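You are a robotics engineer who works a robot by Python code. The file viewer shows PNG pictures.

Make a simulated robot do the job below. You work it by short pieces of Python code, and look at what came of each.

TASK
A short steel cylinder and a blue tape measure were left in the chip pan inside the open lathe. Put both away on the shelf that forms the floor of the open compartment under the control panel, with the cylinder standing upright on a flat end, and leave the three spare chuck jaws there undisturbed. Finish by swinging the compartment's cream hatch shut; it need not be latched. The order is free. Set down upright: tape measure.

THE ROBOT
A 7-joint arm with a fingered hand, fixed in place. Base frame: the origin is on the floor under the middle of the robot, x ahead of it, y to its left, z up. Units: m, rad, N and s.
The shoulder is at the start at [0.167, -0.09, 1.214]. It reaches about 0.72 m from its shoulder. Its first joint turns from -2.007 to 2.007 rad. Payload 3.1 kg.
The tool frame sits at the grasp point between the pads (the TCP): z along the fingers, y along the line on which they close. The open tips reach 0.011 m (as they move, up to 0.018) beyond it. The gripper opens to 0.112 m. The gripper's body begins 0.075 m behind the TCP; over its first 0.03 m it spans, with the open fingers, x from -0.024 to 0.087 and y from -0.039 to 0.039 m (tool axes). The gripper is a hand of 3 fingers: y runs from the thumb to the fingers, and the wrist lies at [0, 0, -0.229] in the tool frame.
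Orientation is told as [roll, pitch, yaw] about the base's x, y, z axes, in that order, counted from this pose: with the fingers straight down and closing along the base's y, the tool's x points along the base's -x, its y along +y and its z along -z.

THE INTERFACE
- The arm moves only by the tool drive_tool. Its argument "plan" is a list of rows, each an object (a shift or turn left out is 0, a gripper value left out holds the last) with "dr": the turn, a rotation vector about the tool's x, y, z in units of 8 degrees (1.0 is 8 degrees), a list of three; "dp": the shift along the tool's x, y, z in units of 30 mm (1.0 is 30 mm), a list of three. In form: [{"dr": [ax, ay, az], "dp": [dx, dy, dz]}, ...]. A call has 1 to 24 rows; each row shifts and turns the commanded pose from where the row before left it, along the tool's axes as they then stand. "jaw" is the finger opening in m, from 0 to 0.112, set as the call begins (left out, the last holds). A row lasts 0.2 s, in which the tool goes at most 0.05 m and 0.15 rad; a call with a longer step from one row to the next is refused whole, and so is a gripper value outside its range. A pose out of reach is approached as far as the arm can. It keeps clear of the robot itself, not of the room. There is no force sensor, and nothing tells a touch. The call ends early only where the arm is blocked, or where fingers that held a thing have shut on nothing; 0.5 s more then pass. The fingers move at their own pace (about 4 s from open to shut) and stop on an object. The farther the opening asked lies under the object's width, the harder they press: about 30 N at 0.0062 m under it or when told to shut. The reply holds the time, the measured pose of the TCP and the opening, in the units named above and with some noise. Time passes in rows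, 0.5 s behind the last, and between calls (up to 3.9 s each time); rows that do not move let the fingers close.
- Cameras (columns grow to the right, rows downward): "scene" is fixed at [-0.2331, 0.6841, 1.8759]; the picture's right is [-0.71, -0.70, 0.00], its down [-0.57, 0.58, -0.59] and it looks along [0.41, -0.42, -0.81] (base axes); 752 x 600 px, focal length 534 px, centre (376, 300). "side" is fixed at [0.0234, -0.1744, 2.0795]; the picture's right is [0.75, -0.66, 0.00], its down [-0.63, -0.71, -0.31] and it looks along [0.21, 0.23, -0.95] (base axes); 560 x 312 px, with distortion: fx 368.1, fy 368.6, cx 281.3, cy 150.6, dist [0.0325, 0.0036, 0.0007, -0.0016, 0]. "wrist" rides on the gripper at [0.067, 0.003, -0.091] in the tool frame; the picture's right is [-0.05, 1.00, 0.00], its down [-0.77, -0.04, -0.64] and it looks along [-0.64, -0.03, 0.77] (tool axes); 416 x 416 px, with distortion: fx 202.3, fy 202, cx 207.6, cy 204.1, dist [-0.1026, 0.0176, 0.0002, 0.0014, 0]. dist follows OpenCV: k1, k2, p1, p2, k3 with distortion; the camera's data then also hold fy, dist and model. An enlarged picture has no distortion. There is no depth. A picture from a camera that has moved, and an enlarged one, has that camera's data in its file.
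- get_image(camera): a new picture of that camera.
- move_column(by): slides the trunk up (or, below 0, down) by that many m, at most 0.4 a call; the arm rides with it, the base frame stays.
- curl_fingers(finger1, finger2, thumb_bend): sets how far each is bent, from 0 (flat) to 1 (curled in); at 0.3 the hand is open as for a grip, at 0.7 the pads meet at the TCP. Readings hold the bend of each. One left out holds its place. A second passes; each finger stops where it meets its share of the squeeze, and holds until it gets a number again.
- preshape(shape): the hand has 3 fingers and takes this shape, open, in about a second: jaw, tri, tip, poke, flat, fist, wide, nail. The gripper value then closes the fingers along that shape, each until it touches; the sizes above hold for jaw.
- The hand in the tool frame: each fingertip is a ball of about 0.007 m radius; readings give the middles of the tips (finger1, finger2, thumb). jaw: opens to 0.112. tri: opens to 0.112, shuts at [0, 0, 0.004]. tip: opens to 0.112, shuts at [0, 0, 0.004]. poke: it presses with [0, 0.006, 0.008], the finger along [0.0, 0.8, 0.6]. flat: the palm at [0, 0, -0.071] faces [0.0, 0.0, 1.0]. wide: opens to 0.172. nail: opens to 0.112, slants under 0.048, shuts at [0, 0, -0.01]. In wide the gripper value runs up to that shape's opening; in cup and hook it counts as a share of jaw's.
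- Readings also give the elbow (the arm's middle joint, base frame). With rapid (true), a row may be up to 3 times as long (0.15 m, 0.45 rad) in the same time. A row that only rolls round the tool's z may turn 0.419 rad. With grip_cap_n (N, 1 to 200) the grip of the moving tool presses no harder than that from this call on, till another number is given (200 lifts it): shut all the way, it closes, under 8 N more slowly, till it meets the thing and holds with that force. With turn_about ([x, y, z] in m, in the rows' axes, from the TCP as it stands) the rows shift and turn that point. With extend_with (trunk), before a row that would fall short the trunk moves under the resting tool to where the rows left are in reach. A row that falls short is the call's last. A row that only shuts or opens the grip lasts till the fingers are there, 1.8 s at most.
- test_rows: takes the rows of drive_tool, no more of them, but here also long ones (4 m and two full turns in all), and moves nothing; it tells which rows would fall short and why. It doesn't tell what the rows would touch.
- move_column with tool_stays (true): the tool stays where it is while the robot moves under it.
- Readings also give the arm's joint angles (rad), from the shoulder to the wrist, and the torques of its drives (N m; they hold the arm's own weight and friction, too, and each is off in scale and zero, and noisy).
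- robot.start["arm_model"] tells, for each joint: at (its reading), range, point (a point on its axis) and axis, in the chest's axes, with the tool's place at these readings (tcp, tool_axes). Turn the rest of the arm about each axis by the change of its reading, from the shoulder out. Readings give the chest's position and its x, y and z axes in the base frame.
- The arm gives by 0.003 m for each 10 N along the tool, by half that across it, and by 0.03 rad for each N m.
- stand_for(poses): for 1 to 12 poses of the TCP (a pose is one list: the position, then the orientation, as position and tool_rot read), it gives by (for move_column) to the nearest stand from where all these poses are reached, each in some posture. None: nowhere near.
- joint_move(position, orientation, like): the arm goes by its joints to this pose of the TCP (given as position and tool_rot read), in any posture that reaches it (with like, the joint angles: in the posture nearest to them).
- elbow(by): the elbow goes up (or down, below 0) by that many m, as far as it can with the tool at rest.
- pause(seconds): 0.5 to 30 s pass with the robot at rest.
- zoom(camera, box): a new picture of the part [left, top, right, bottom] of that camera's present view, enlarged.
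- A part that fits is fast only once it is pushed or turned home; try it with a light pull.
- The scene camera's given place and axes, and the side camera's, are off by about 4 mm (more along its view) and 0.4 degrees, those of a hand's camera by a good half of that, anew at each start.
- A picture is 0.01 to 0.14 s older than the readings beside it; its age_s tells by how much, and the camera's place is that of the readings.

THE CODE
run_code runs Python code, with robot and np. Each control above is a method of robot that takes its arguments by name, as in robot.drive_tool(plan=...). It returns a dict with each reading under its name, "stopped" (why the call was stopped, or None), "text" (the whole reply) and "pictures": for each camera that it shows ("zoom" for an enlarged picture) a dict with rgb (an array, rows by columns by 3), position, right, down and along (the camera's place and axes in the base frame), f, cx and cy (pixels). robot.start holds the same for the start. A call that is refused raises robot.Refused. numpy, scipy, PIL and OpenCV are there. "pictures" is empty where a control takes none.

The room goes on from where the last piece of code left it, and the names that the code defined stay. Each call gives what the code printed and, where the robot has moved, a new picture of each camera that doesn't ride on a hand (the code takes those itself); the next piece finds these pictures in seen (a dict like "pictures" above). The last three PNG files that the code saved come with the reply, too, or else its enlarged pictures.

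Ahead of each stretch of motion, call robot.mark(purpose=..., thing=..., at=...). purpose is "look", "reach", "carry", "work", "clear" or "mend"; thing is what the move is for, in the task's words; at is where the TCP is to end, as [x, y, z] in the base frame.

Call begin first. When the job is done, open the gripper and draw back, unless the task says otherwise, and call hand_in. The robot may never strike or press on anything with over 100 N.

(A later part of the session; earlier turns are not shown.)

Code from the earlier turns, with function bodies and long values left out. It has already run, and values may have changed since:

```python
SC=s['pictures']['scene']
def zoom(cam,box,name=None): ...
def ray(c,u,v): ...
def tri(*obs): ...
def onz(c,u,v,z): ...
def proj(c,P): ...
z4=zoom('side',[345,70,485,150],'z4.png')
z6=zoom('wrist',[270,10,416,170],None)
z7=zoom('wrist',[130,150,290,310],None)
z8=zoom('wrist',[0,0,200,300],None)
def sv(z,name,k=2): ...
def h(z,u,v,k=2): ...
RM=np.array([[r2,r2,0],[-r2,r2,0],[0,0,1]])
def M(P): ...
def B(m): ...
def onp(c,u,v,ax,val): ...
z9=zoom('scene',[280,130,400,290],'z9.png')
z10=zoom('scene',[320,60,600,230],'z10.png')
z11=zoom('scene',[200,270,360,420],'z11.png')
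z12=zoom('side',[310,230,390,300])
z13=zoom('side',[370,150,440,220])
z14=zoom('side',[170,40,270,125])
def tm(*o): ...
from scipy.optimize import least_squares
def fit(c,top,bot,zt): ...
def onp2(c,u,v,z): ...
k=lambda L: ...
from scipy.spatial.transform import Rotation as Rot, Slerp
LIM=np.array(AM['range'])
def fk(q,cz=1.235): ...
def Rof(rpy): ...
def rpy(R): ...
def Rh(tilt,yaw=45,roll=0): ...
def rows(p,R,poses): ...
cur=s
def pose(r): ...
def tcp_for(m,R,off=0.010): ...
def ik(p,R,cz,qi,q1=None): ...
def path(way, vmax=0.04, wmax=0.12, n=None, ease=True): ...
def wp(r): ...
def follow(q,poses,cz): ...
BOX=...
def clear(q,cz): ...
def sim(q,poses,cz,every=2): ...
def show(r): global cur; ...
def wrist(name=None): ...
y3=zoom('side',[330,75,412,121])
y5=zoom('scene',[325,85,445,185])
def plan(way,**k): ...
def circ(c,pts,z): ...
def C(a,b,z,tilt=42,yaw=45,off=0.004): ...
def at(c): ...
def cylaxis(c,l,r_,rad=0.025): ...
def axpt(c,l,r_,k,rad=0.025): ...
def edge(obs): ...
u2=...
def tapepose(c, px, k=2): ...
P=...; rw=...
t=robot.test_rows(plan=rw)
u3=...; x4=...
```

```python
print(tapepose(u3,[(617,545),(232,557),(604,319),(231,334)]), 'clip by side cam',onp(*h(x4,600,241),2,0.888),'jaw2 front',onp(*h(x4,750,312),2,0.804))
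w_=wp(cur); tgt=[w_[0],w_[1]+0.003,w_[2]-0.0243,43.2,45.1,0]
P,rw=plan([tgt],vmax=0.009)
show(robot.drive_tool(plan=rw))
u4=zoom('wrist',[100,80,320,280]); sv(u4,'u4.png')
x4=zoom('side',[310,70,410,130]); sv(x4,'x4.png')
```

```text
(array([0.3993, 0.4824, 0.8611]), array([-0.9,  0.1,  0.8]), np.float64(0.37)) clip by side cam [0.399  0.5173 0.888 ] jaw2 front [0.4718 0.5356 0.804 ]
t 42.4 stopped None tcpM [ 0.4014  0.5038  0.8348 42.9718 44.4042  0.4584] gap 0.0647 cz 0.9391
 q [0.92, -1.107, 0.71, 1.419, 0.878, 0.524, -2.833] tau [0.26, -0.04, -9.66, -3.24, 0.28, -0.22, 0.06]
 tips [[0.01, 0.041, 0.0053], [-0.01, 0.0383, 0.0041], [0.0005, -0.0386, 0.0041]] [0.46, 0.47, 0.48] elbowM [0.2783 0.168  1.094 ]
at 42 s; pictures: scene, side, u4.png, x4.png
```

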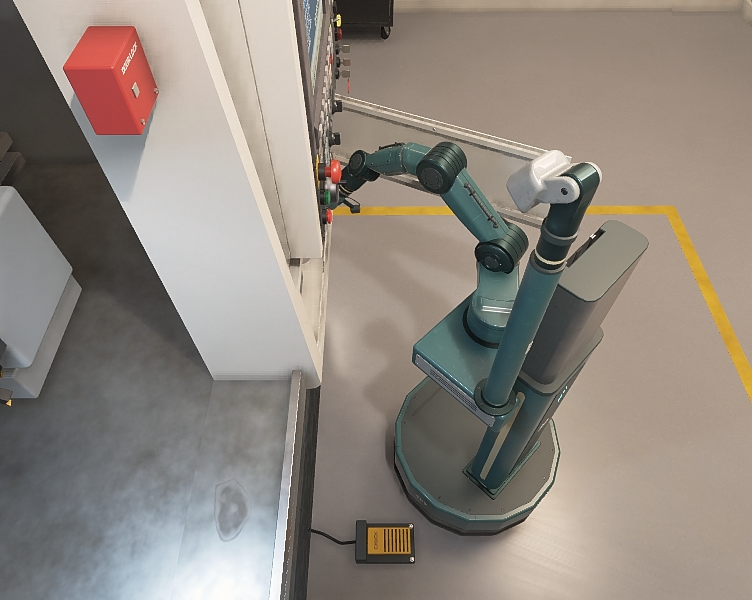

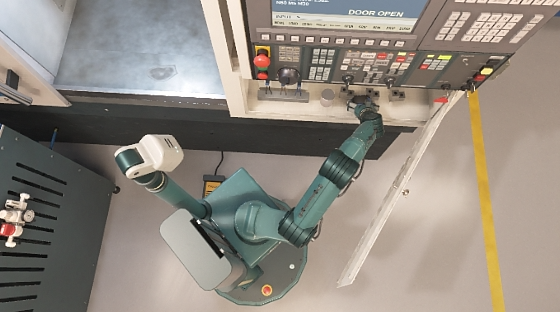

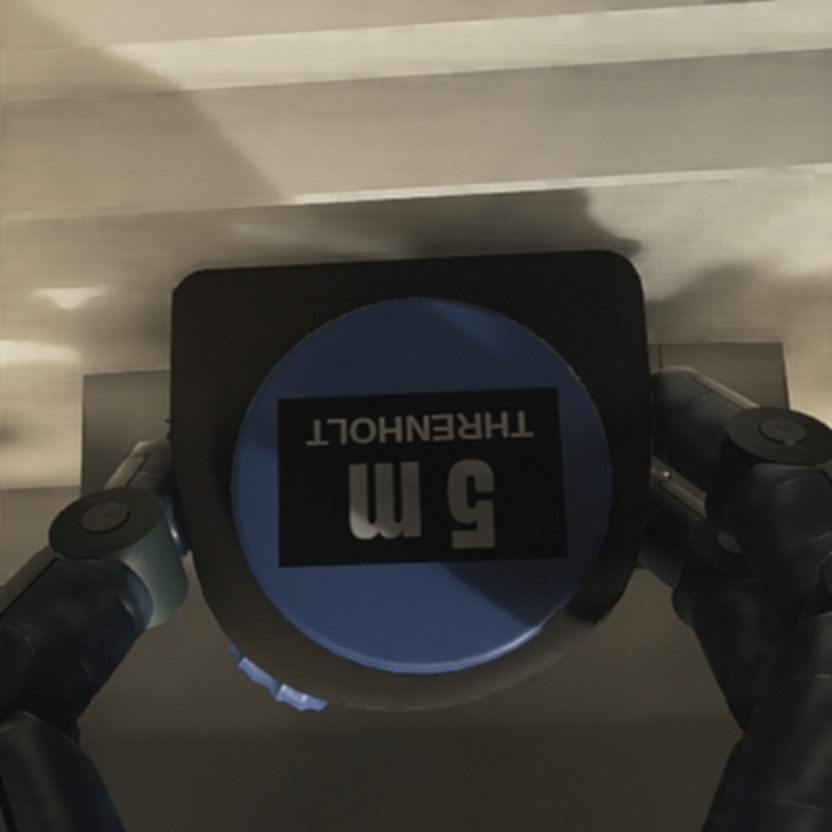

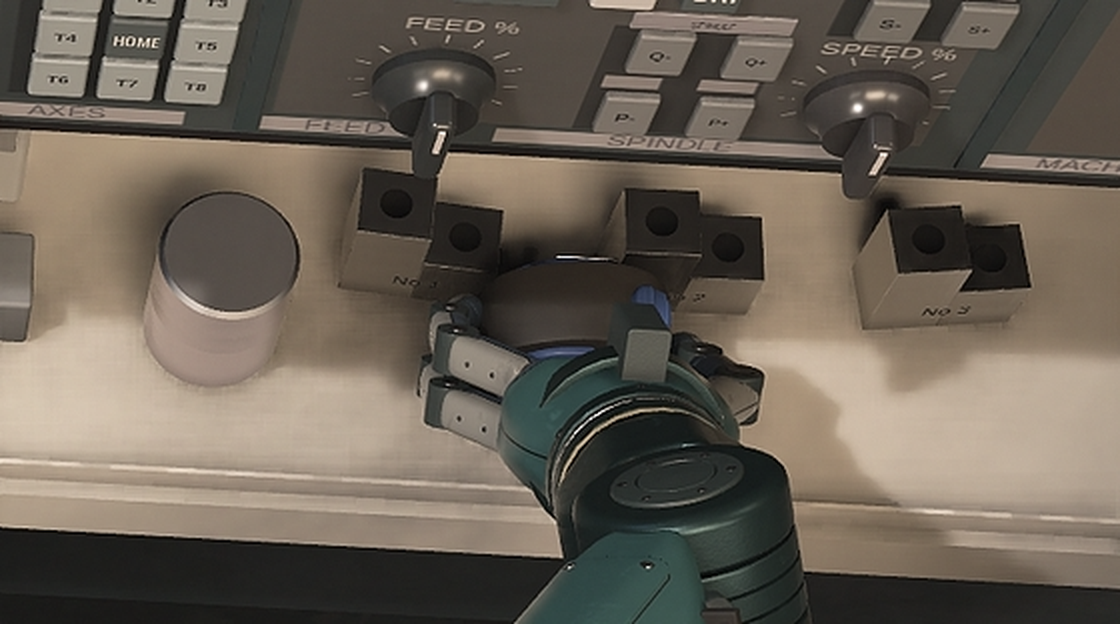

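```python
for z in (1.07,1.08,1.09):
    A_=np.array([onp(*h(y5,160,105),2,z),onp(*h(y5,1500,465),2,z)])[:,:2]
    B_=np.array([onp(*h(z12,573,477),2,z),onp(*h(z12,834,3),2,z),onp(*h(z13,735,2),2,z),onp(z4,446,82,2,z)])[:,:2]
    pa=np.polyfit(A_[:,1],A_[:,0],1);pb=np.polyfit(B_[:,1],B_[:,0],1)
    print(z,'scene',np.degrees(np.arctan2(1,pa[0])).round(2),np.polyval(pa,[0.1,0.45]).round(4),'side',np.degrees(np.arctan2(1,pb[0])).round(2),np.polyval(pb,[0.1,0.45]).round(4))
HG=np.array([0.643,0.45])
def Hp(al,r=0.40,zt=1.01,phi=20,gap=0.0):
    a=np.radians(al);e=np.array([-np.cos(a),-np.sin(a)]);n=np.array([-np.sin(a),np.cos(a)])
    tip=np.r_[HG+r*e-n*(0.007+gap),zt]; R=Rh(0,al-45,phi)
    return list((B(tip)-R@[0,0.062,0.0045])@RM)+[0,al-45,phi]
back=[C(0.40,0.455,0.872,41),[0.385,0.37,0.88,25,35,0],[0.375,0.295,0.87,10,25,3]]
P1=path([wp(cur)]+back); q=sim(cur['joint angles'],P1,0.939,3)
st=list(back[-1]);st[2]+=0.39
P2=path([st,[0.46,0.14,1.19,3,18,11],Hp(60.2,zt=1.11,phi=15,gap=0.028),Hp(60.2,zt=1.02,phi=15,gap=0.02)]); q=sim(q,P2,1.329,2)
P3=path([Hp(60.2,zt=1.02,phi=15,gap=0.02)]+[Hp(a,zt=1.02-0.002*(60-a)/60,phi=15+(60-a)/60*20) for a in np.linspace(60,0,13)],n=24); q=sim(q,P3,1.329,2)
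```

```text
1.07 scene 65.5 [0.4484 0.6079] side 60.59 [0.4474 0.6448]
1.08 scene 65.5 [0.4335 0.593 ] side 60.58 [0.4455 0.6429]
1.09 scene 65.5 [0.4186 0.5781] side 60.59 [0.4437 0.641 ]
0 [0.401 0.496 0.844] [ 0.93 -1.11  0.68  1.44  0.86  0.54 -2.82] 0.0 (np.float64(0.066), 'cam', 'sill')
3 [0.395 0.416 0.878] [ 0.99 -1.11  0.4   1.66  0.59  0.63 -2.58] 0.0 (np.float64(0.08), 'hand', 'knobs')
6 [0.381 0.345 0.879] [ 0.92 -1.06  0.23  1.79  0.2   0.82 -2.1 ] 0.0 (np.float64(0.078), 'hand', 'knobs')
9 [0.375 0.295 0.87 ] [ 0.92 -1.02  0.2   1.82  0.13  0.98 -1.98] 0.0 (np.float64(0.091), 'hand', 'knobs')
0 [0.38  0.284 1.257] [ 0.95 -1.01  0.21  1.82  0.14  0.99 -2.01] 0.0 (np.float64(0.079), 'hand', 'knobs')
2 [0.408 0.228 1.238] [ 1.06 -0.94  0.27  1.82  0.19  1.01 -2.18] 0.0 (np.float64(0.125), 'hand', 'knobs')
4 [0.443 0.166 1.207] [ 1.16 -0.83  0.41  1.76  0.21  1.03 -2.36] 0.0 (np.float64(0.184), 'hand', 'knobs')
6 [0.482 0.11  1.169] [ 1.21 -0.69  0.61  1.61  0.2   1.07 -2.5 ] 0.0 (np.float64(0.239), 'hand', 'knobs')
8 [0.522 0.062 1.122] [ 1.2  -0.53  0.87  1.35  0.17  1.13 -2.6 ] 0.0 (np.float64(0.287), 'hand', 'knobs')
10 [0.526 0.056 1.047] [ 1.18 -0.49  1.09  1.28  0.18  0.99 -2.64] 0.0 (np.float64(0.293), 'hand', 'knobs')
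12 [0.521 0.059 1.008] [ 1.18 -0.49  1.2   1.26  0.19  0.91 -2.66] 0.0 (np.float64(0.292), 'hand', 'knobs')
0 [0.515 0.063 1.008] [ 1.18 -0.51  1.18  1.3   0.2   0.88 -2.65] 0.0 (np.float64(0.288), 'hand', 'knobs')
2 [0.484 0.077 1.007] [ 1.22 -0.6   1.1   1.5   0.26  0.77 -2.62] 0.0 (np.float64(0.275), 'hand', 'knobs')
4 [0.447 0.095 1.005] [ 1.26 -0.69  1.05  1.68  0.4   0.65 -2.61] 0.0 (np.float64(0.263), 'hand', 'knobs')
6 [0.412 0.116 1.003] [ 1.29 -0.79  1.01  1.84  0.6   0.55 -2.64] 0.0 (np.float64(0.246), 'hand', 'knobs')
8 [0.38  0.142 1.001] [ 1.34 -0.93  0.99  1.96  0.88  0.47 -2.73] 0.0 (np.float64(0.227), 'hand', 'knobs')
10 [0.35  0.17  0.998] [ 1.41 -1.13  1.    2.01  1.19  0.44 -2.83] 0.0 (np.float64(0.204), 'hand', 'knobs')
12 [0.323 0.202 0.996] [ 1.5  -1.35  1.01  2.02  1.49  0.44 -2.89] 0.0 (np.float64(0.179), 'hand', 'knobs')
14 [0.299 0.236 0.994] [ 1.57 -1.56  1.04  2.    1.75  0.45 -2.91] 0.0 (np.float64(0.152), 'hand', 'knobs')
16 [0.279 0.272 0.992] [ 1.61 -1.74  1.07  1.95  1.97  0.45 -2.9 ] 0.0 (np.float64(0.123), 'hand', 'knobs')
18 [0.263 0.31  0.99 ] [ 1.62 -1.88  1.11  1.87  2.18  0.43 -2.88] 0.0 (np.float64(0.094), 'hand', 'knobs')
20 [0.251 0.349 0.988] [ 1.62 -1.99  1.16  1.76  2.37  0.39 -2.85] 0.0 (np.float64(0.066), 'hand', 'knobs')
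22 [0.244 0.383 0.986] [ 1.6  -2.06  1.21  1.64  2.52  0.34 -2.84] 0.0 (np.float64(0.043), 'hand', 'knobs')
23 [0.243 0.39  0.986] [ 1.6  -2.07  1.22  1.61  2.55  0.33 -2.84] 0.0 (np.float64(0.038), 'hand', 'knobs')
at 42 s; pictures: none, as the robot has not moved
```

```python
v1=zoom('scene',[330,80,590,240]); sv(v1,'v1.png')
v2=zoom('side',[405,80,485,140]); sv(v2,'v2.png')
```

```text
at 42 s; pictures: v1.png, v2.png
```

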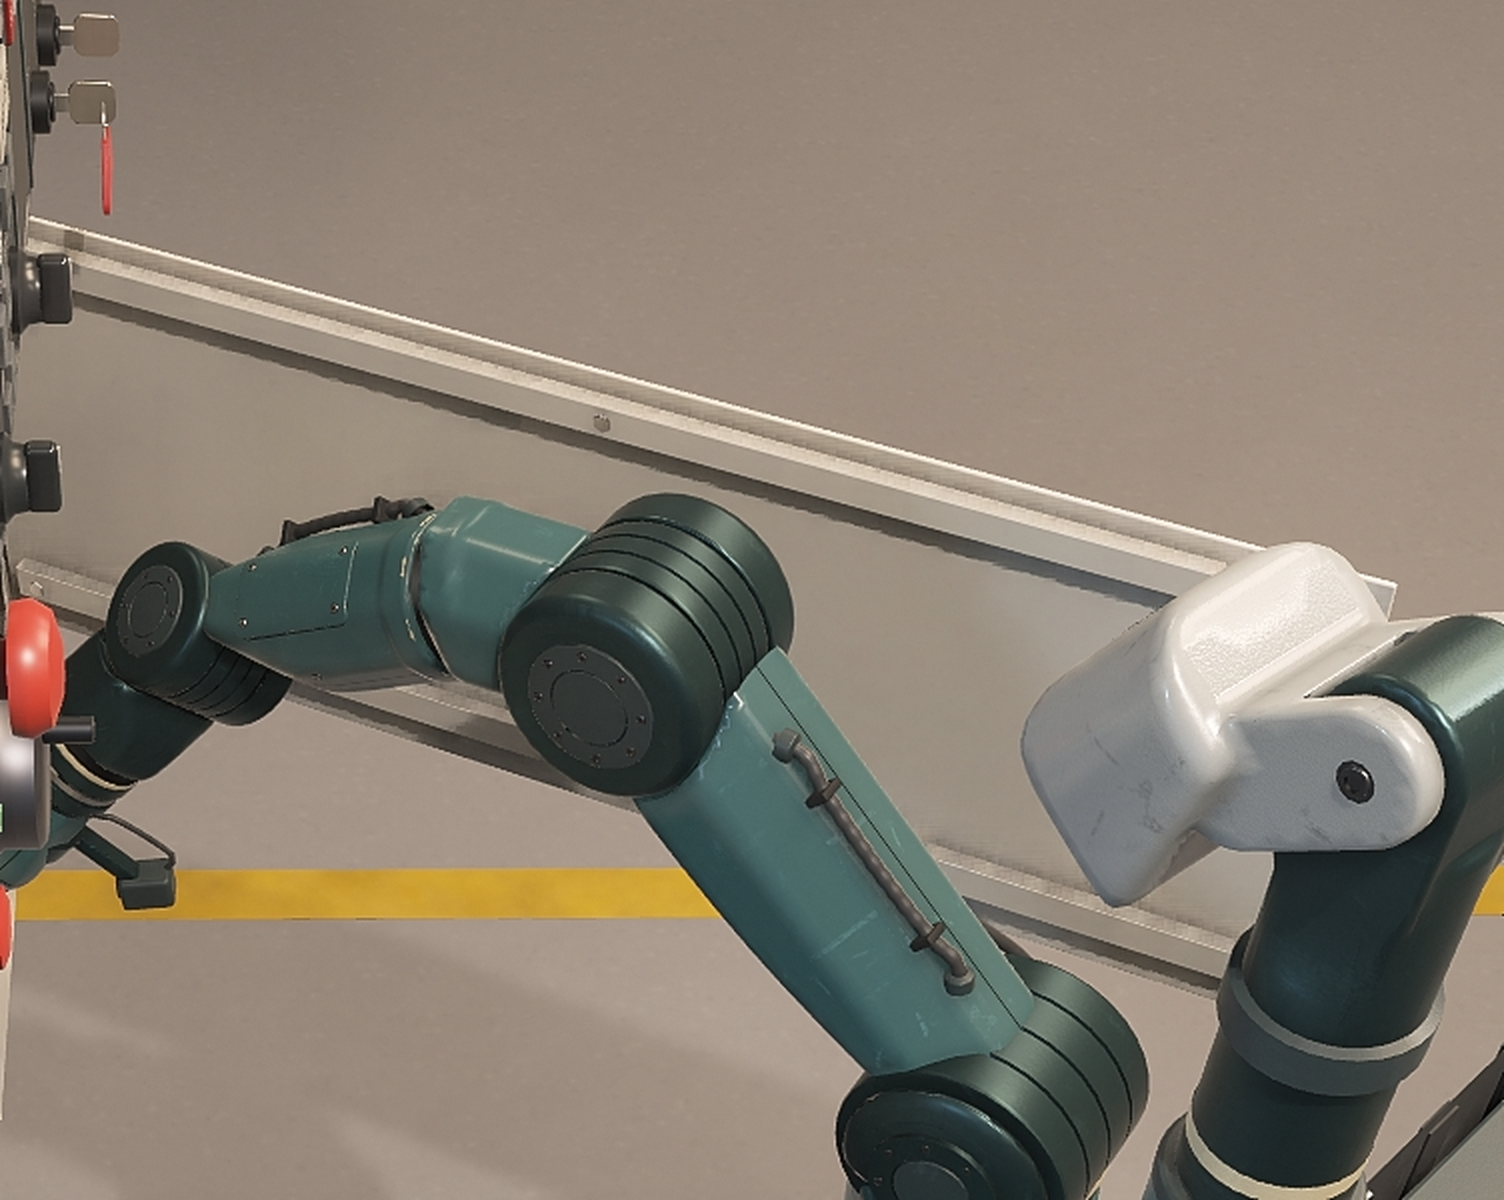

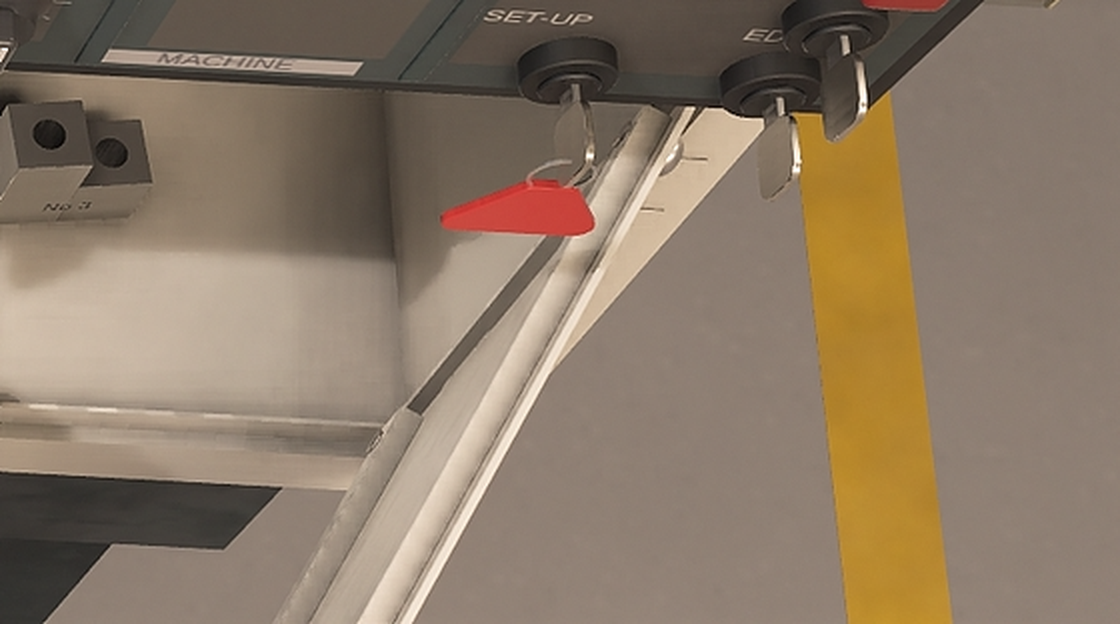

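```python
print('top corner',tm(h(v1,1398,582),h(z12,573,477)))
print('bottom screw at hinge',tm(h(y5,166,877),h(v2,375,441)))
print('top mid screw',tm(h(y5,1340,534),h(z13,555,233)))
print('rib end bottom',tm(h(y5,142,813),h(v2,420,416)))
def hatch(x,al,r,hgt,out=0):
    ah,bh,tau=x[:3]; t=np.radians(tau); a=np.radians(al)
    up=np.array([0,np.sin(t),np.cos(t)]); n0=np.array([0,np.cos(t),-np.sin(t)]); ea=np.array([1.,0,0])
    e=-np.cos(a)*ea-np.sin(a)*n0; n=-np.sin(a)*ea+np.cos(a)*n0
    return np.array([ah,bh,0.93])+r*e+hgt*up-out*n,e,n,up
def lres(obs,P0,e):
    o,d=ray(*obs);o=o@RM;d=d@RM;n=np.cross(d,e);return (P0-o)@n/np.linalg.norm(n)
def pres(obs,P0):
    o,d=ray(*obs);o=o@RM;d=d@RM;return np.cross(P0-o,d)
tops=[h(y5,160,103),h(y5,1500,463),h(v1,1240,539),h(z12,834,3),h(z13,735,2),h(v2,694,108),h(v2,411,622),h(z8,0,456),h(z8,268,657)]
bots=[h(v1,1214,996),h(v1,630,809),h(y5,480,1040),(z10,300,419)]
def res(x):
    al,L,h0,h1=x[3:]
    P1_,e,n,up=hatch(x,al,0,h1);P0_=hatch(x,al,0,h0,-0.003)[0]
    r=[lres(o,P1_,e) for o in tops]+[lres(o,P0_,e) for o in bots]
    r+=list(pres(h(v1,1398,582),hatch(x,al,L,h1)[0]))+list(pres(h(z12,575,477),hatch(x,al,L,h1)[0]))+list(pres(h(z12,446,516),hatch(x,al,L,h0)[0]))
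    # shut, the free corners meet the corners of the recess
    r+=list(pres(h(z14,697,262),hatch(x,0,L+0.002,h1+0.002)[0]))+list(pres(h(z14,747,542),hatch(x,0,L+0.002,h0-0.002)[0]))+list(pres(h(z6,527,98),hatch(x,0,L+0.002,h0-0.002)[0]))
    r+=list(pres(h(z7,82,750),hatch(x,0,0,h1+0.002)[0]))
    return r
f=least_squares(res,[0.645,0.46,4,60,0.67,-0.13,0.13]); HX=f.x; print(HX.round(4),np.round(f.fun,4))
for hh in (-0.13,0.12): print([hatch(HX,HX[3],r,hh)[0].round(3) for r in (0,0.4,HX[4])])
print('knob',tm(h(z13,445,338),(z10,314,341)))
# front-face lean from the wall's vertical edge
for u,v in [(380,0),(540,457)]: print('wall edge',onp(z11,u,v,0,-0.09))
print(onp(SC,181,0,0,-0.09))
```

```text
top corner (array([ 0.3173, -0.1242,  1.0903]), [0.0016, 0.0016])
bottom screw at hinge (array([0.6369, 0.4372, 0.8307]), [0.0048, 0.0048])
top mid screw (array([0.476 , 0.1725, 1.0483]), [0.0029, 0.0029])
rib end bottom (array([0.6491, 0.4431, 0.8408]), [0.0049, 0.0049])
[ 0.6599  0.4605  4.3119 60.0442  0.6862 -0.1264  0.1184] [-0.0051 -0.0036 -0.002  -0.0001 -0.0002 -0.0004 -0.0003  0.0039  0.0022
 -0.0006 -0.0024 -0.0041  0.0092 -0.0004  0.0023 -0.0018  0.0007 -0.0009
  0.0001 -0.0003 -0.0001 -0.      0.0004  0.0002  0.     -0.0015 -0.0002
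  0.0001 -0.0003 -0.0015 -0.0004  0.0023 -0.0046  0.0004]
[array([0.66 , 0.451, 0.8  ]), array([0.46 , 0.105, 0.826]), array([ 0.317, -0.142,  0.845])]
[array([0.66, 0.47, 1.05]), array([0.46 , 0.124, 1.076]), array([ 0.317, -0.123,  1.094])]
knob (array([0.4653, 0.1573, 0.9604]), [0.0023, 0.0023])
wall edge [-0.09    0.4738  1.1896]
wall edge [-0.09    0.442   0.7773]
[-0.09    0.5123  1.6184]
at 42 s; pictures: none, as the robot has not moved
```

```python
print('panel lower edge',edge([h(z7,830,305),h(y3,560,146)]),edge([h(z7,52,815),h(v2,400,93)]),edge([h(z7,830,305),(z9,312,440)]))
print('feed knob',tm(h(z7,634,597),h(y3,260,100)))
BOX['top']=([-0.03,0.468,1.05],[0.68,0.7,1.1])
def Hp(al,r=0.41,hgt=0.06,phi=20,gap=0.0,x=None):
    P_,e,n,up=hatch(HX if x is None else x,al,r,hgt,0.007+gap); f_=np.radians(phi)
    y=n*np.cos(f_)+up*np.sin(f_); z=n*np.sin(f_)-up*np.cos(f_); R=RM@np.stack([np.cross(y,z),y,z],1)
    e_=np.degrees(rpy(R))
    return list((B(P_)-R@[0,0.062,0.0045])@RM)+[-e_[1],e_[2],e_[0]]
def handclear(p,R):
    S=[([0,0.06,-0.03],0.013),([0,0.04,-0.072],0.012),([0,0.012,-0.095],0.03),([0,0,-0.14],0.032),([0,0,-0.229],0.048)]
    return min((round(float(np.linalg.norm((p+R@c)@RM-np.clip((p+R@c)@RM,*BOX[k]))-r),3),k,c[2]) for c,r in S for k in('panel','knobs'))
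for cz,p0,p1,hg in ((1.315,14,28,0.065),(1.315,14,32,0.075)):
    print('---',cz,p0,p1,hg)
    q=follow(np.array(cur['joint angles']),P1,0.939)[-1][0]
    st=list(back[-1]);st[2]+=cz-0.939
    P2=path([st,[0.46,0.14,1.18,3,18,11],Hp(60,hgt=0.155,phi=p0,gap=0.03),Hp(60,hgt=hg,phi=p0,gap=0.018)]); q=sim(q,P2,cz,4)
    P3=path([Hp(60,hgt=hg,phi=p0,gap=0.018)]+[Hp(a,hgt=hg,phi=p0+((60-a)/60)**2*(p1-p0)) for a in np.linspace(60,0,13)],n=24); q=sim(q,P3,cz,3)
    print(handclear(*P3[-1]))
```

```text
panel lower edge (array([0.4186, 1.1246]), array([0., 0.])) (array([0.4107, 1.1376]), array([-0., -0.])) (array([0.415 , 1.1281]), array([0., 0.]))
feed knob (array([0.2946, 0.3936, 1.1823]), [0.0001, 0.0001])
--- 1.315 14 28 0.065
0 [0.379 0.283 1.243] [ 0.95 -1.01  0.2   1.83  0.15  0.98 -2.02] 0.0 (np.float64(0.075), 'hand', 'knobs')
4 [0.44  0.168 1.197] [ 1.17 -0.83  0.39  1.77  0.22  1.04 -2.37] 0.0 (np.float64(0.183), 'hand', 'knobs')
8 [0.533 0.074 1.124] [ 1.13 -0.51  0.86  1.28  0.09  1.19 -2.5 ] 0.0 (np.float64(0.267), 'hand', 'knobs')
12 [0.53  0.068 1.014] [ 1.13 -0.5   1.14  1.25  0.1   0.95 -2.52] 0.0 (np.float64(0.274), 'hand', 'knobs')
0 [0.524 0.071 1.014] [ 1.14 -0.52  1.13  1.29  0.1   0.92 -2.51] 0.0 (np.float64(0.271), 'hand', 'knobs')
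3 [0.474 0.094 1.012] [ 1.2  -0.67  1.    1.62  0.18  0.71 -2.4 ] 0.0 (np.float64(0.251), 'hand', 'knobs')
6 [0.42  0.126 1.009] [ 1.22 -0.82  0.9   1.89  0.35  0.5  -2.3 ] 0.0 (np.float64(0.223), 'hand', 'knobs')
9 [0.372 0.166 1.004] [ 1.23 -1.    0.87  2.06  0.67  0.35 -2.29] 0.0 (np.float64(0.189), 'hand', 'knobs')
12 [0.33  0.212 0.999] [ 1.3  -1.29  0.89  2.08  1.05  0.28 -2.32] 0.0 (np.float64(0.15), 'hand', 'knobs')
15 [0.296 0.264 0.993] [ 1.36 -1.55  0.94  2.    1.35  0.25 -2.26] 0.0 (np.float64(0.107), 'hand', 'knobs')
18 [0.27  0.32  0.985] [ 1.36 -1.72  1.01  1.87  1.57  0.2  -2.16] 0.0 (np.float64(0.063), 'hand', 'knobs')
21 [0.254 0.38  0.977] [ 1.32 -1.82  1.11  1.69  1.75  0.13 -2.06] 0.0 (np.float64(0.019), 'hand', 'knobs')
23 [0.25  0.4   0.975] [ 1.29 -1.83  1.14  1.62  1.79  0.1  -2.02] 0.0 (np.float64(0.006), 'hand', 'knobs')
(0.015, 'knobs', -0.14)
--- 1.315 14 32 0.075
0 [0.379 0.284 1.243] [ 0.95 -1.01  0.2   1.83  0.15  0.98 -2.02] 0.0 (np.float64(0.074), 'hand', 'knobs')
4 [0.438 0.17  1.199] [ 1.16 -0.84  0.38  1.78  0.22  1.04 -2.36] 0.0 (np.float64(0.181), 'hand', 'knobs')
8 [0.529 0.077 1.13 ] [ 1.14 -0.53  0.83  1.31  0.1   1.19 -2.49] 0.0 (np.float64(0.265), 'hand', 'knobs')
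12 [0.53  0.068 1.024] [ 1.13 -0.5   1.11  1.27  0.1   0.97 -2.52] 0.0 (np.float64(0.273), 'hand', 'knobs')
0 [0.524 0.072 1.024] [ 1.14 -0.52  1.1   1.31  0.1   0.94 -2.51] 0.0 (np.float64(0.27), 'hand', 'knobs')
3 [0.474 0.095 1.022] [ 1.2  -0.67  0.96  1.63  0.18  0.73 -2.39] 0.0 (np.float64(0.249), 'hand', 'knobs')
6 [0.42  0.127 1.018] [ 1.22 -0.82  0.87  1.9   0.35  0.53 -2.28] 0.0 (np.float64(0.221), 'hand', 'knobs')
9 [0.372 0.167 1.014] [ 1.23 -1.    0.83  2.07  0.66  0.38 -2.28] 0.0 (np.float64(0.187), 'hand', 'knobs')
12 [0.33  0.213 1.008] [ 1.3  -1.28  0.85  2.09  1.05  0.31 -2.32] 0.0 (np.float64(0.148), 'hand', 'knobs')
15 [0.296 0.265 1.001] [ 1.39 -1.56  0.91  2.01  1.38  0.28 -2.3 ] 0.0 (np.float64(0.106), 'hand', 'knobs')
18 [0.27  0.322 0.992] [ 1.44 -1.78  1.    1.85  1.64  0.23 -2.24] 0.0 (np.float64(0.064), 'hand', 'knobs')
21 [0.254 0.382 0.984] [ 1.46 -1.93  1.12  1.64  1.84  0.17 -2.17] 0.0 (np.float64(0.025), 'hand', 'knobs')
23 [0.25  0.402 0.98 ] [ 1.46 -1.96  1.17  1.55  1.9   0.13 -2.15] 0.0 (np.float64(0.011), 'hand', 'knobs')
(0.017, 'panel', -0.072)
at 42 s; pictures: none, as the robot has not moved
```

```python
def Hp(al,r=0.41,hgt=0.06,phi=20,gap=0.0,psi=0,x=None):
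    P_,e,n,up=hatch(HX if x is None else x,al,r,hgt,0.007+gap); f_=np.radians(phi)
    up=Rot.from_rotvec(n*np.radians(psi)).apply(up)
    y=n*np.cos(f_)+up*np.sin(f_); z=n*np.sin(f_)-up*np.cos(f_); R=RM@np.stack([np.cross(y,z),y,z],1)
    e_=np.degrees(rpy(R))
    return list((B(P_)-R@[0,0.062,0.0045])@RM)+[-e_[1],e_[2],e_[0]]
qb=follow(np.array(cur['joint angles']),P1,0.939)[-1][0]
cz=1.315
for p1,hg,ps,r_ in ((36,0.03,0,0.41),(42,0.04,0,0.41),(36,0.03,12,0.41),(36,0.03,-12,0.41),(40,0.04,15,0.42),(34,0.02,20,0.43),(45,0.05,10,0.42)):
    st=list(back[-1]);st[2]+=cz-0.939; p0=12
    P2=path([st,[0.46,0.14,1.18,3,18,11],Hp(60,r_,0.155,p0,0.03),Hp(60,r_,hg,p0,0.018)])
    P3=path([Hp(60,r_,hg,p0,0.018)]+[Hp(a,r_,hg,p0+((60-a)/60)**2*(p1-p0),0,ps*(60-a)/60) for a in np.linspace(60,0,13)],n=24)
    o=follow(qb,P2+P3,cz);Q=np.array([x[0] for x in o])
    print((p1,hg,ps,r_),'err',round(max(x[1] for x in o),4),'min q6',np.abs(Q[:,5]).min().round(2),'margins',np.minimum(Q-LIM[:,0],LIM[:,1]-Q).min(0).round(2),'q4min',Q[:,3].min().round(2),clear(Q[-1],cz),handclear(*P3[-1]),Q[-1].round(2))
```

```text
(36, 0.03, 0, 0.41) err 0.0002 min q6 0.19 margins [0.28 0.23 0.52 0.59 0.84 0.85 0.49] q4min 1.24 (np.float64(0.049), 'hand', 'knobs') (0.045, 'knobs', -0.229) [ 1.67 -2.13  1.42  1.27  2.02  0.19 -2.31]
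(42, 0.04, 0, 0.41) err 0.0002 min q6 0.28 margins [0.14 0.13 0.52 0.58 0.67 0.86 0.49] q4min 1.22 (np.float64(0.063), 'hand', 'knobs') (0.062, 'knobs', -0.229) [ 1.82 -2.23  1.47  1.22  2.19  0.28 -2.51]
(36, 0.03, 12, 0.41) err 0.0002 min q6 0.35 margins [0.58 0.56 0.52 0.6  0.87 0.85 0.49] q4min 1.24 (np.float64(0.051), 'hand', 'knobs') (0.045, 'knobs', -0.229) [ 1.38 -1.79  1.37  1.46  2.    0.39 -2.23]
(36, 0.03, -12, 0.41) err 0.0585 min q6 0.02 margins [0.   0.   0.52 0.61 0.27 0.85 0.01] q4min 1.06 (np.float64(0.057), 'hand', 'knobs') (0.045, 'knobs', -0.229) [ 1.95 -2.36  1.51  1.06  2.59  0.02 -2.99]
(40, 0.04, 15, 0.42) err 0.0002 min q6 0.38 margins [0.55 0.53 0.52 0.55 0.73 0.87 0.48] q4min 1.3 (np.float64(0.059), 'hand', 'knobs') (0.057, 'knobs', -0.229) [ 1.41 -1.83  1.37  1.5   2.13  0.48 -2.33]
(34, 0.02, 20, 0.43) err 0.0002 min q6 0.36 margins [0.74 0.73 0.52 0.57 0.9  0.88 0.46] q4min 1.3 (np.float64(0.053), 'hand', 'knobs') (0.043, 'knobs', -0.229) [ 1.2  -1.63  1.38  1.54  1.96  0.5  -2.15]
(45, 0.05, 10, 0.42) err 0.0002 min q6 0.37 margins [0.35 0.33 0.52 0.53 0.58 0.87 0.49] q4min 1.32 (np.float64(0.066), 'hand', 'knobs') (0.059, 'panel', -0.072) [ 1.61 -2.03  1.41  1.41  2.28  0.48 -2.51]
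at 42 s; pictures: none, as the robot has not moved
```

```python
robot.mark(purpose='clear',thing='tape measure',at=at(back[-1]))
show(robot.drive_tool(plan=[{'dp':[0,0,0]}],jaw=0.088))
P,rw=plan(back,vmax=0.036)
t=robot.test_rows(plan=rw); print(len(rw),t['text'])
if 'every row is in reach' in t['text'] and cur['finger_gap']>0.082:
    show(robot.drive_tool(plan=rw,jaw=0.112,grip_cap_n=200))
    W10=wrist('w10.png')
    x4=zoom('side',[310,70,410,130]); sv(x4,'x4.png')
```

```text
t 43.7 stopped None tcpM [ 0.4012  0.5018  0.8358 42.9718 44.3469  0.573 ] gap 0.0875 cz 0.9391
 q [0.92, -1.108, 0.712, 1.421, 0.881, 0.524, -2.834] tau [-0.55, 0.28, -9.32, -3.36, 0.2, -0.21, 0.02]
 tips [[0.0096, 0.0506, 0.0052], [-0.0097, 0.0514, 0.0047], [0.0002, -0.0518, 0.0043]] [0.39, 0.38, 0.39] elbowM [0.2783 0.168  1.094 ]
10 every row is in reach
fingertips at the last pose, as now bent (base frame): [[0.443, -0.013, 0.864], [0.461, -0.005, 0.867], [0.497, -0.102, 0.861]]
t 46.1 stopped None tcpM [ 0.3749  0.2937  0.868  10.2559 24.9237  2.9221] gap 0.112 cz 0.9398
 q [0.925, -1.016, 0.197, 1.829, 0.133, 0.967, -1.988] tau [-1.02, 0.3, -5.44, -3.47, 0.02, -0.08, 0.08]
 tips [[0.0107, 0.0635, 0.0052], [-0.01, 0.0626, 0.0046], [0.0, -0.064, 0.0036]] [0.29, 0.3, 0.26] elbowM [0.233  0.0825 1.1611]
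at 46 s; pictures: scene, side, w10.png, x4.png
```

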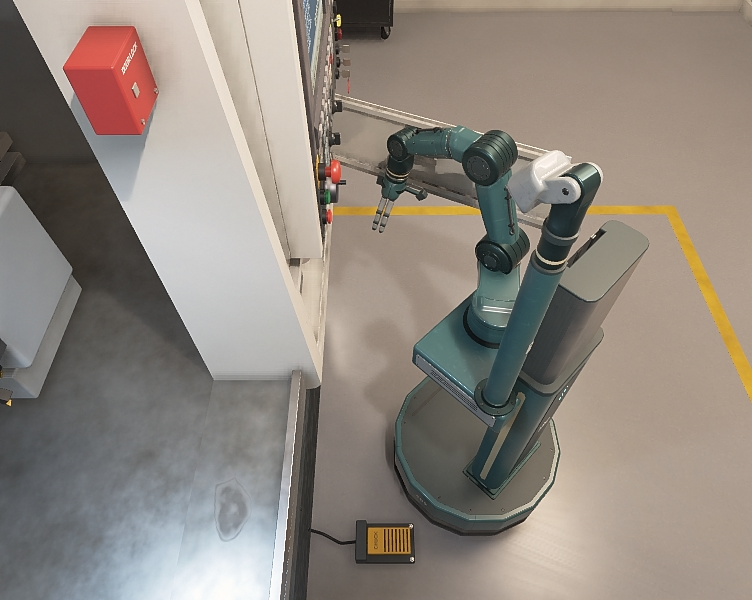

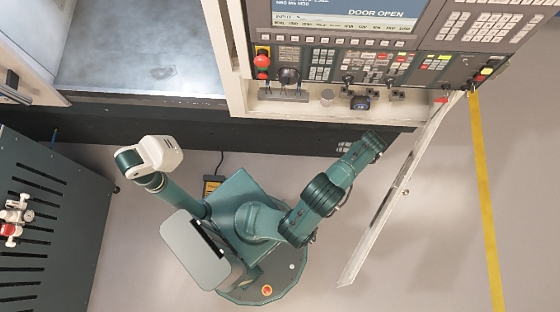

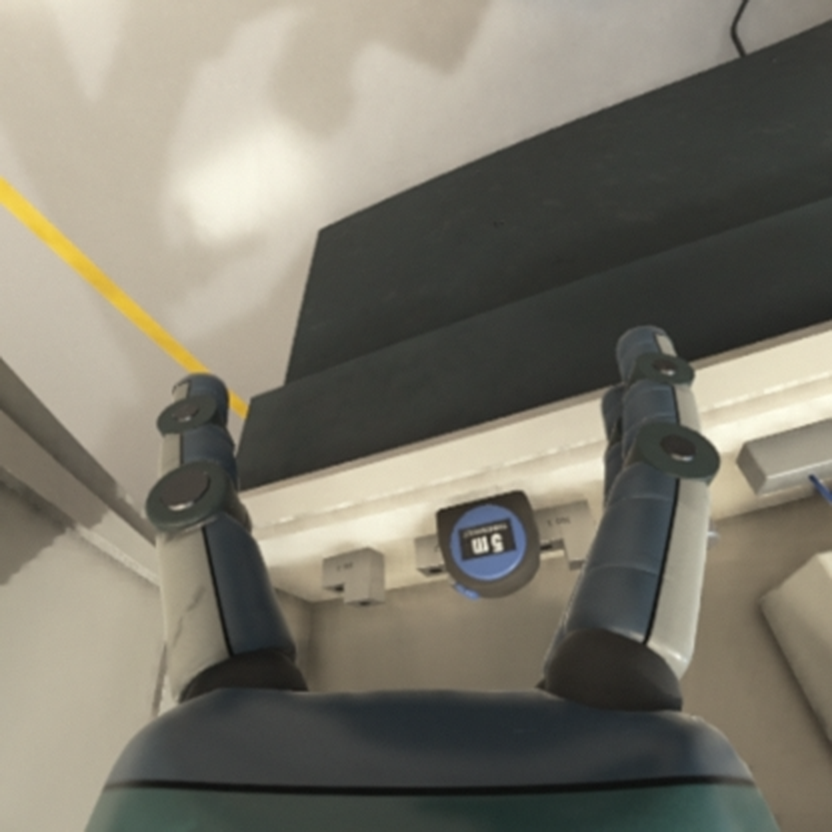

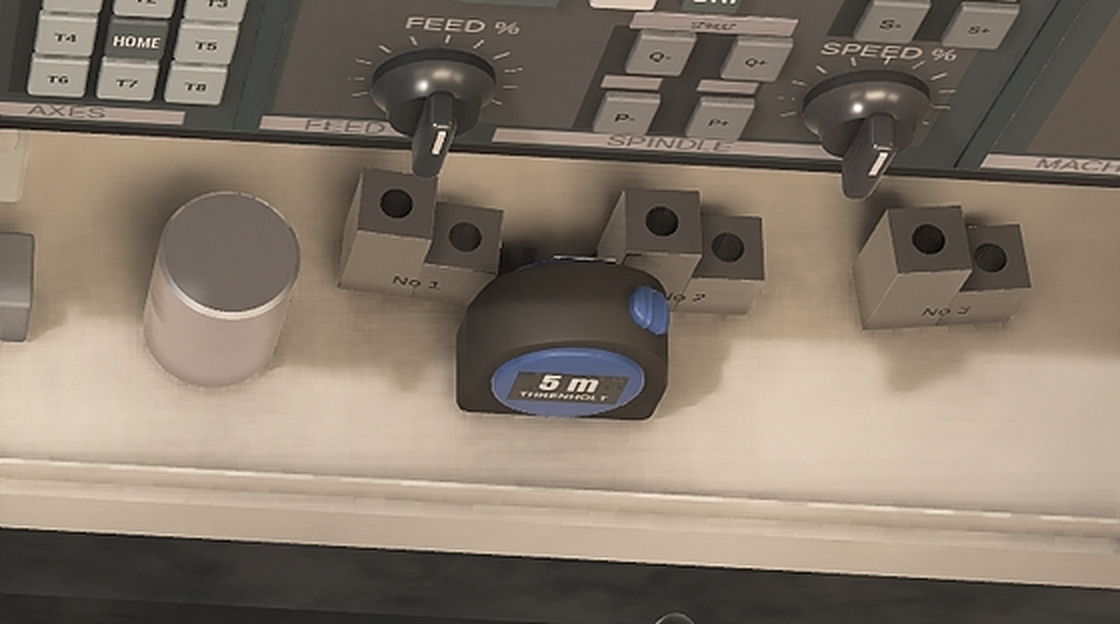

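```python
print('tape front bottom',onp(*h(x4,560,416),2,0.805),'jaw holes',[onp(*h(x4,u,v),2,0.85)[:2] for u,v in((396,203),(661,220),(928,239))],[onp(*h(y3,u,v),2,0.85)[:2] for u,v in((198,198),(544,220),(891,244))])
RR_,HH,P0,PE,PS=0.42,0.04,12,38,15
pre=Hp(60,RR_,HH,P0,0.018)
robot.mark(purpose='reach',thing='cream hatch',at=at(pre))
show(robot.move_column(by=0.38))
P,rw=plan([[0.455,0.14,1.185,3,18,11],Hp(60,RR_,0.16,P0,0.03),pre],vmax=0.04)
sim(cur['joint angles'],P,cur['chest position'][2],3)
P_,e,n,up=hatch(HX,60,0,0)
for p_,R_ in P: print([np.round([((p_+R_@c)@RM-P_)@v for v in (e,-n,up)],3) for c in ([0,0.062,0.005],[0,-0.064,0.004])])
t=robot.test_rows(plan=rw); print(len(rw),t['text'])
v1=zoom('scene',[330,80,630,400]); sv(v1,'v1.png')
```

```text
tape front bottom [0.4018 0.4893 0.805 ] jaw holes [array([0.3347, 0.548 ]), array([0.429 , 0.5468]), array([0.5237, 0.5449])] [array([0.3349, 0.5478]), array([0.4294, 0.5467]), array([0.5239, 0.545 ])]
t 51.2 stopped None tcpM [ 0.3751  0.2951  1.2473 10.1414 24.981   3.0367] gap 0.112 cz 1.3184
 q [0.939, -1.031, 0.204, 1.822, 0.131, 0.967, -1.984] tau [-0.81, 0.44, -5.84, -3.8, 0.05, -0.07, 0.08]
 tips [[0.0107, 0.0635, 0.0052], [-0.01, 0.0626, 0.0046], [0.0, -0.064, 0.0036]] [0.29, 0.3, 0.26] elbowM [0.2292 0.0818 1.5451]
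0 [0.379 0.284 1.245] [ 0.96 -1.02  0.21  1.83  0.15  0.97 -2.02] 0.0 (np.float64(0.075), 'hand', 'knobs')
3 [0.418 0.198 1.215] [ 1.14 -0.91  0.31  1.82  0.23  1.02 -2.29] 0.0 (np.float64(0.155), 'hand', 'knobs')
6 [0.477 0.115 1.17 ] [ 1.2  -0.72  0.56  1.63  0.17  1.07 -2.44] 0.0 (np.float64(0.232), 'hand', 'knobs')
9 [0.535 0.06  1.103] [ 1.16 -0.52  0.9   1.31  0.06  1.1  -2.49] 0.0 (np.float64(0.28), 'hand', 'knobs')
12 [0.527 0.057 1.004] [ 1.16 -0.52  1.15  1.3   0.07  0.86 -2.52] 0.0 (np.float64(0.283), 'hand', 'knobs')
13 [0.525 0.057 0.992] [ 1.16 -0.52  1.19  1.3   0.08  0.84 -2.52] 0.0 (np.float64(0.283), 'hand', 'knobs')
[array([ 0.324, -0.205,  0.301]), array([ 0.301, -0.081,  0.291])]
[array([ 0.338, -0.186,  0.295]), array([ 0.317, -0.063,  0.281])]
[array([ 0.357, -0.158,  0.285]), array([ 0.338, -0.035,  0.265])]
[array([ 0.373, -0.129,  0.272]), array([ 0.358, -0.006,  0.248])]
[array([ 0.388, -0.099,  0.257]), array([0.375, 0.023, 0.231])]
[array([ 0.4  , -0.07 ,  0.239]), array([0.39 , 0.053, 0.212])]
[array([ 0.408, -0.038,  0.222]), array([0.402, 0.085, 0.195])]
[array([ 0.414, -0.006,  0.205]), array([0.411, 0.117, 0.179])]
[array([0.419, 0.024, 0.184]), array([0.418, 0.147, 0.158])]
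[array([0.42 , 0.037, 0.15 ]), array([0.42 , 0.16 , 0.125])]
[array([0.419, 0.035, 0.113]), array([0.419, 0.159, 0.088])]
[array([0.419, 0.032, 0.076]), array([0.419, 0.155, 0.051])]
[array([0.42 , 0.027, 0.052]), array([0.42 , 0.151, 0.026])]
[array([0.42 , 0.025, 0.04 ]), array([0.42 , 0.148, 0.014])]
14 every row is in reach
fingertips at the last pose, as now bent (base frame): [[0.387, -0.274, 0.999], [0.407, -0.268, 0.999], [0.428, -0.392, 0.978]]
at 51 s; pictures: scene, side, v1.png
```

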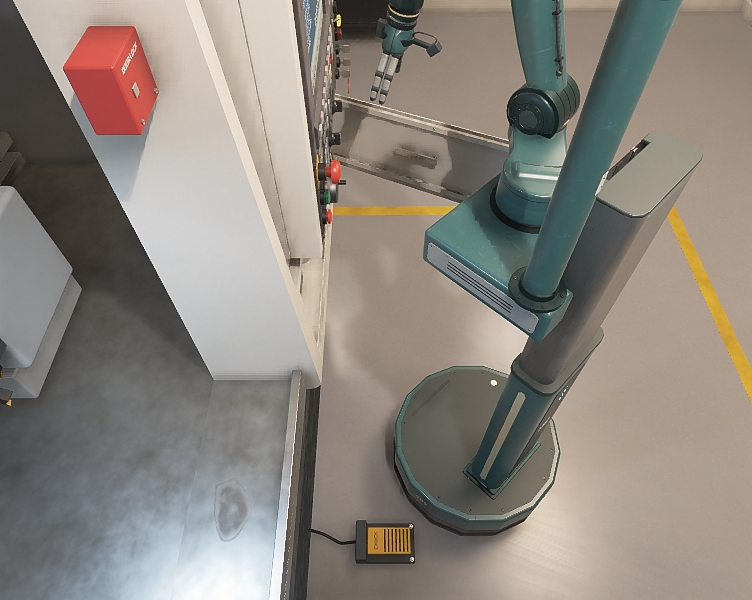

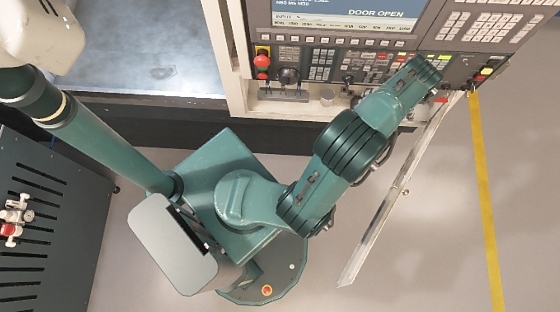

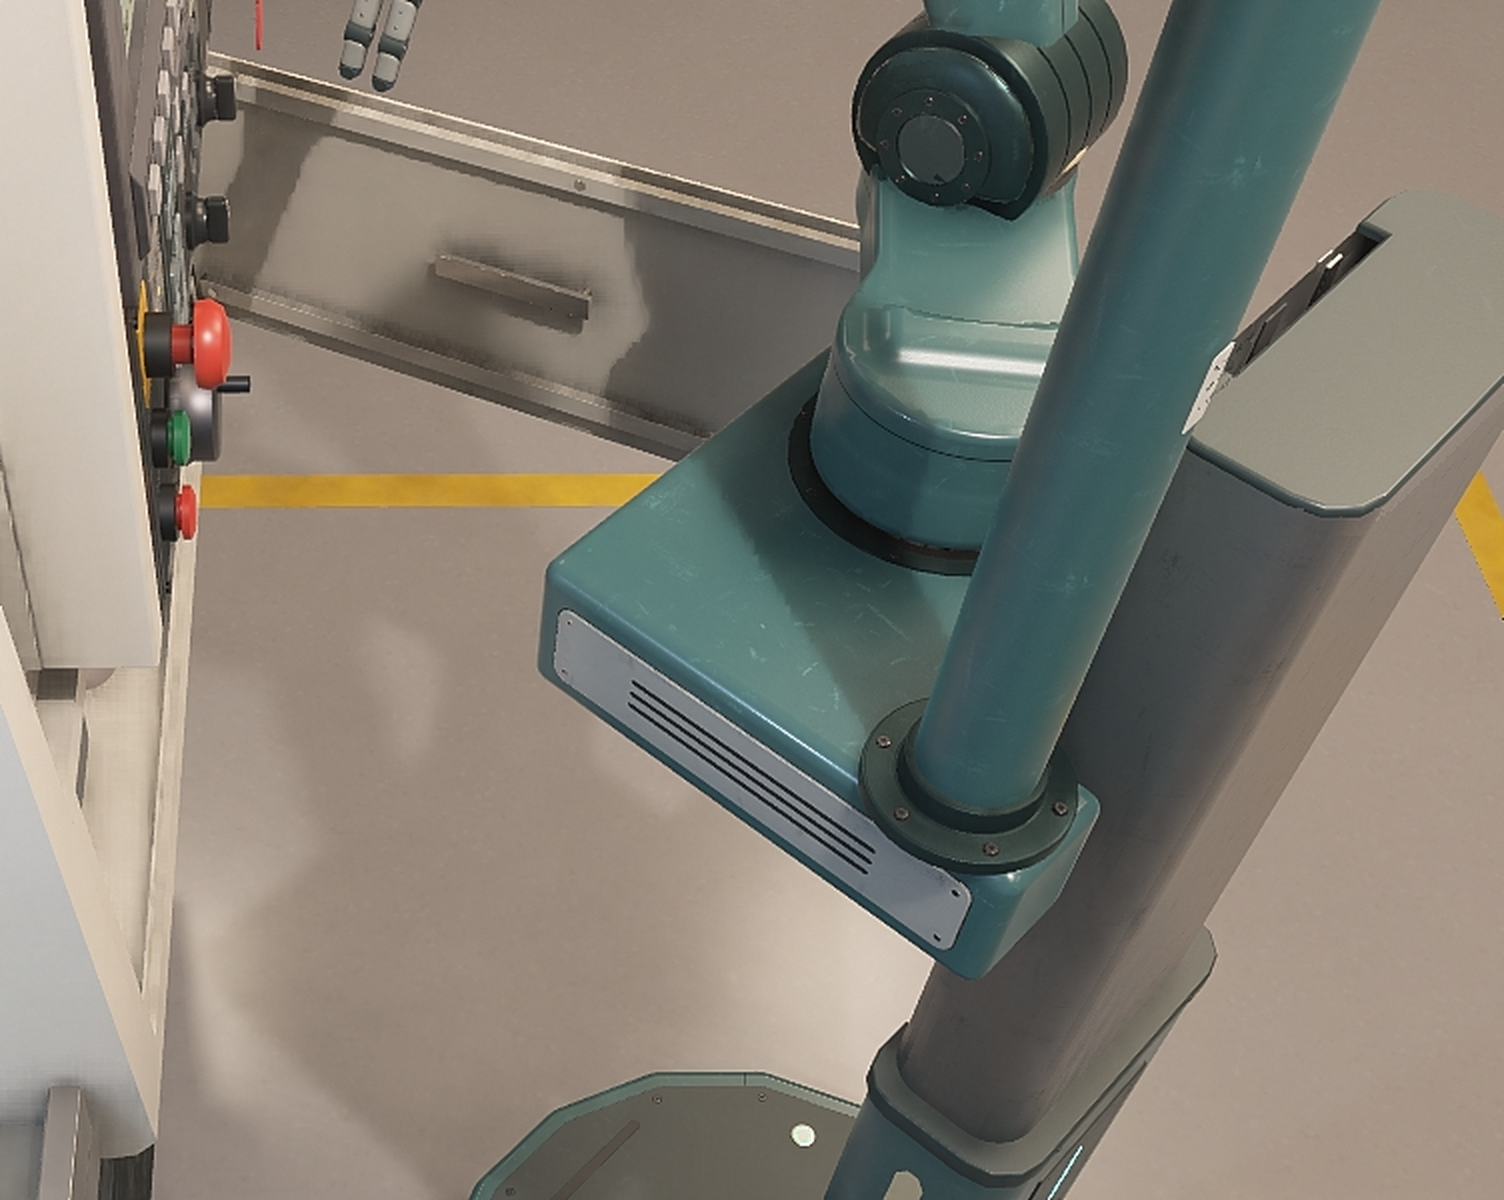

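```python
show(robot.drive_tool(plan=rw))
W11=wrist('w11.png')
v3=zoom('side',[330,140,470,300]); sv(v3,'v3.png')
```

```text
t 54.5 stopped None tcpM [ 0.5272  0.0577  0.9895 -3.9534 15.2407  9.7976] gap 0.112 cz 1.3193
 q [1.117, -0.468, 1.187, 1.302, 0.072, 0.829, -2.531] tau [-0.1, 0.19, -9.66, -2.48, -0.01, -0.01, -0.01]
 tips [[0.0107, 0.0635, 0.0052], [-0.01, 0.0626, 0.0046], [0.0, -0.064, 0.0036]] [0.29, 0.3, 0.26] elbowM [0.4032 0.0276 1.3764]
at 54 s; pictures: scene, side, w11.png, v3.png
```

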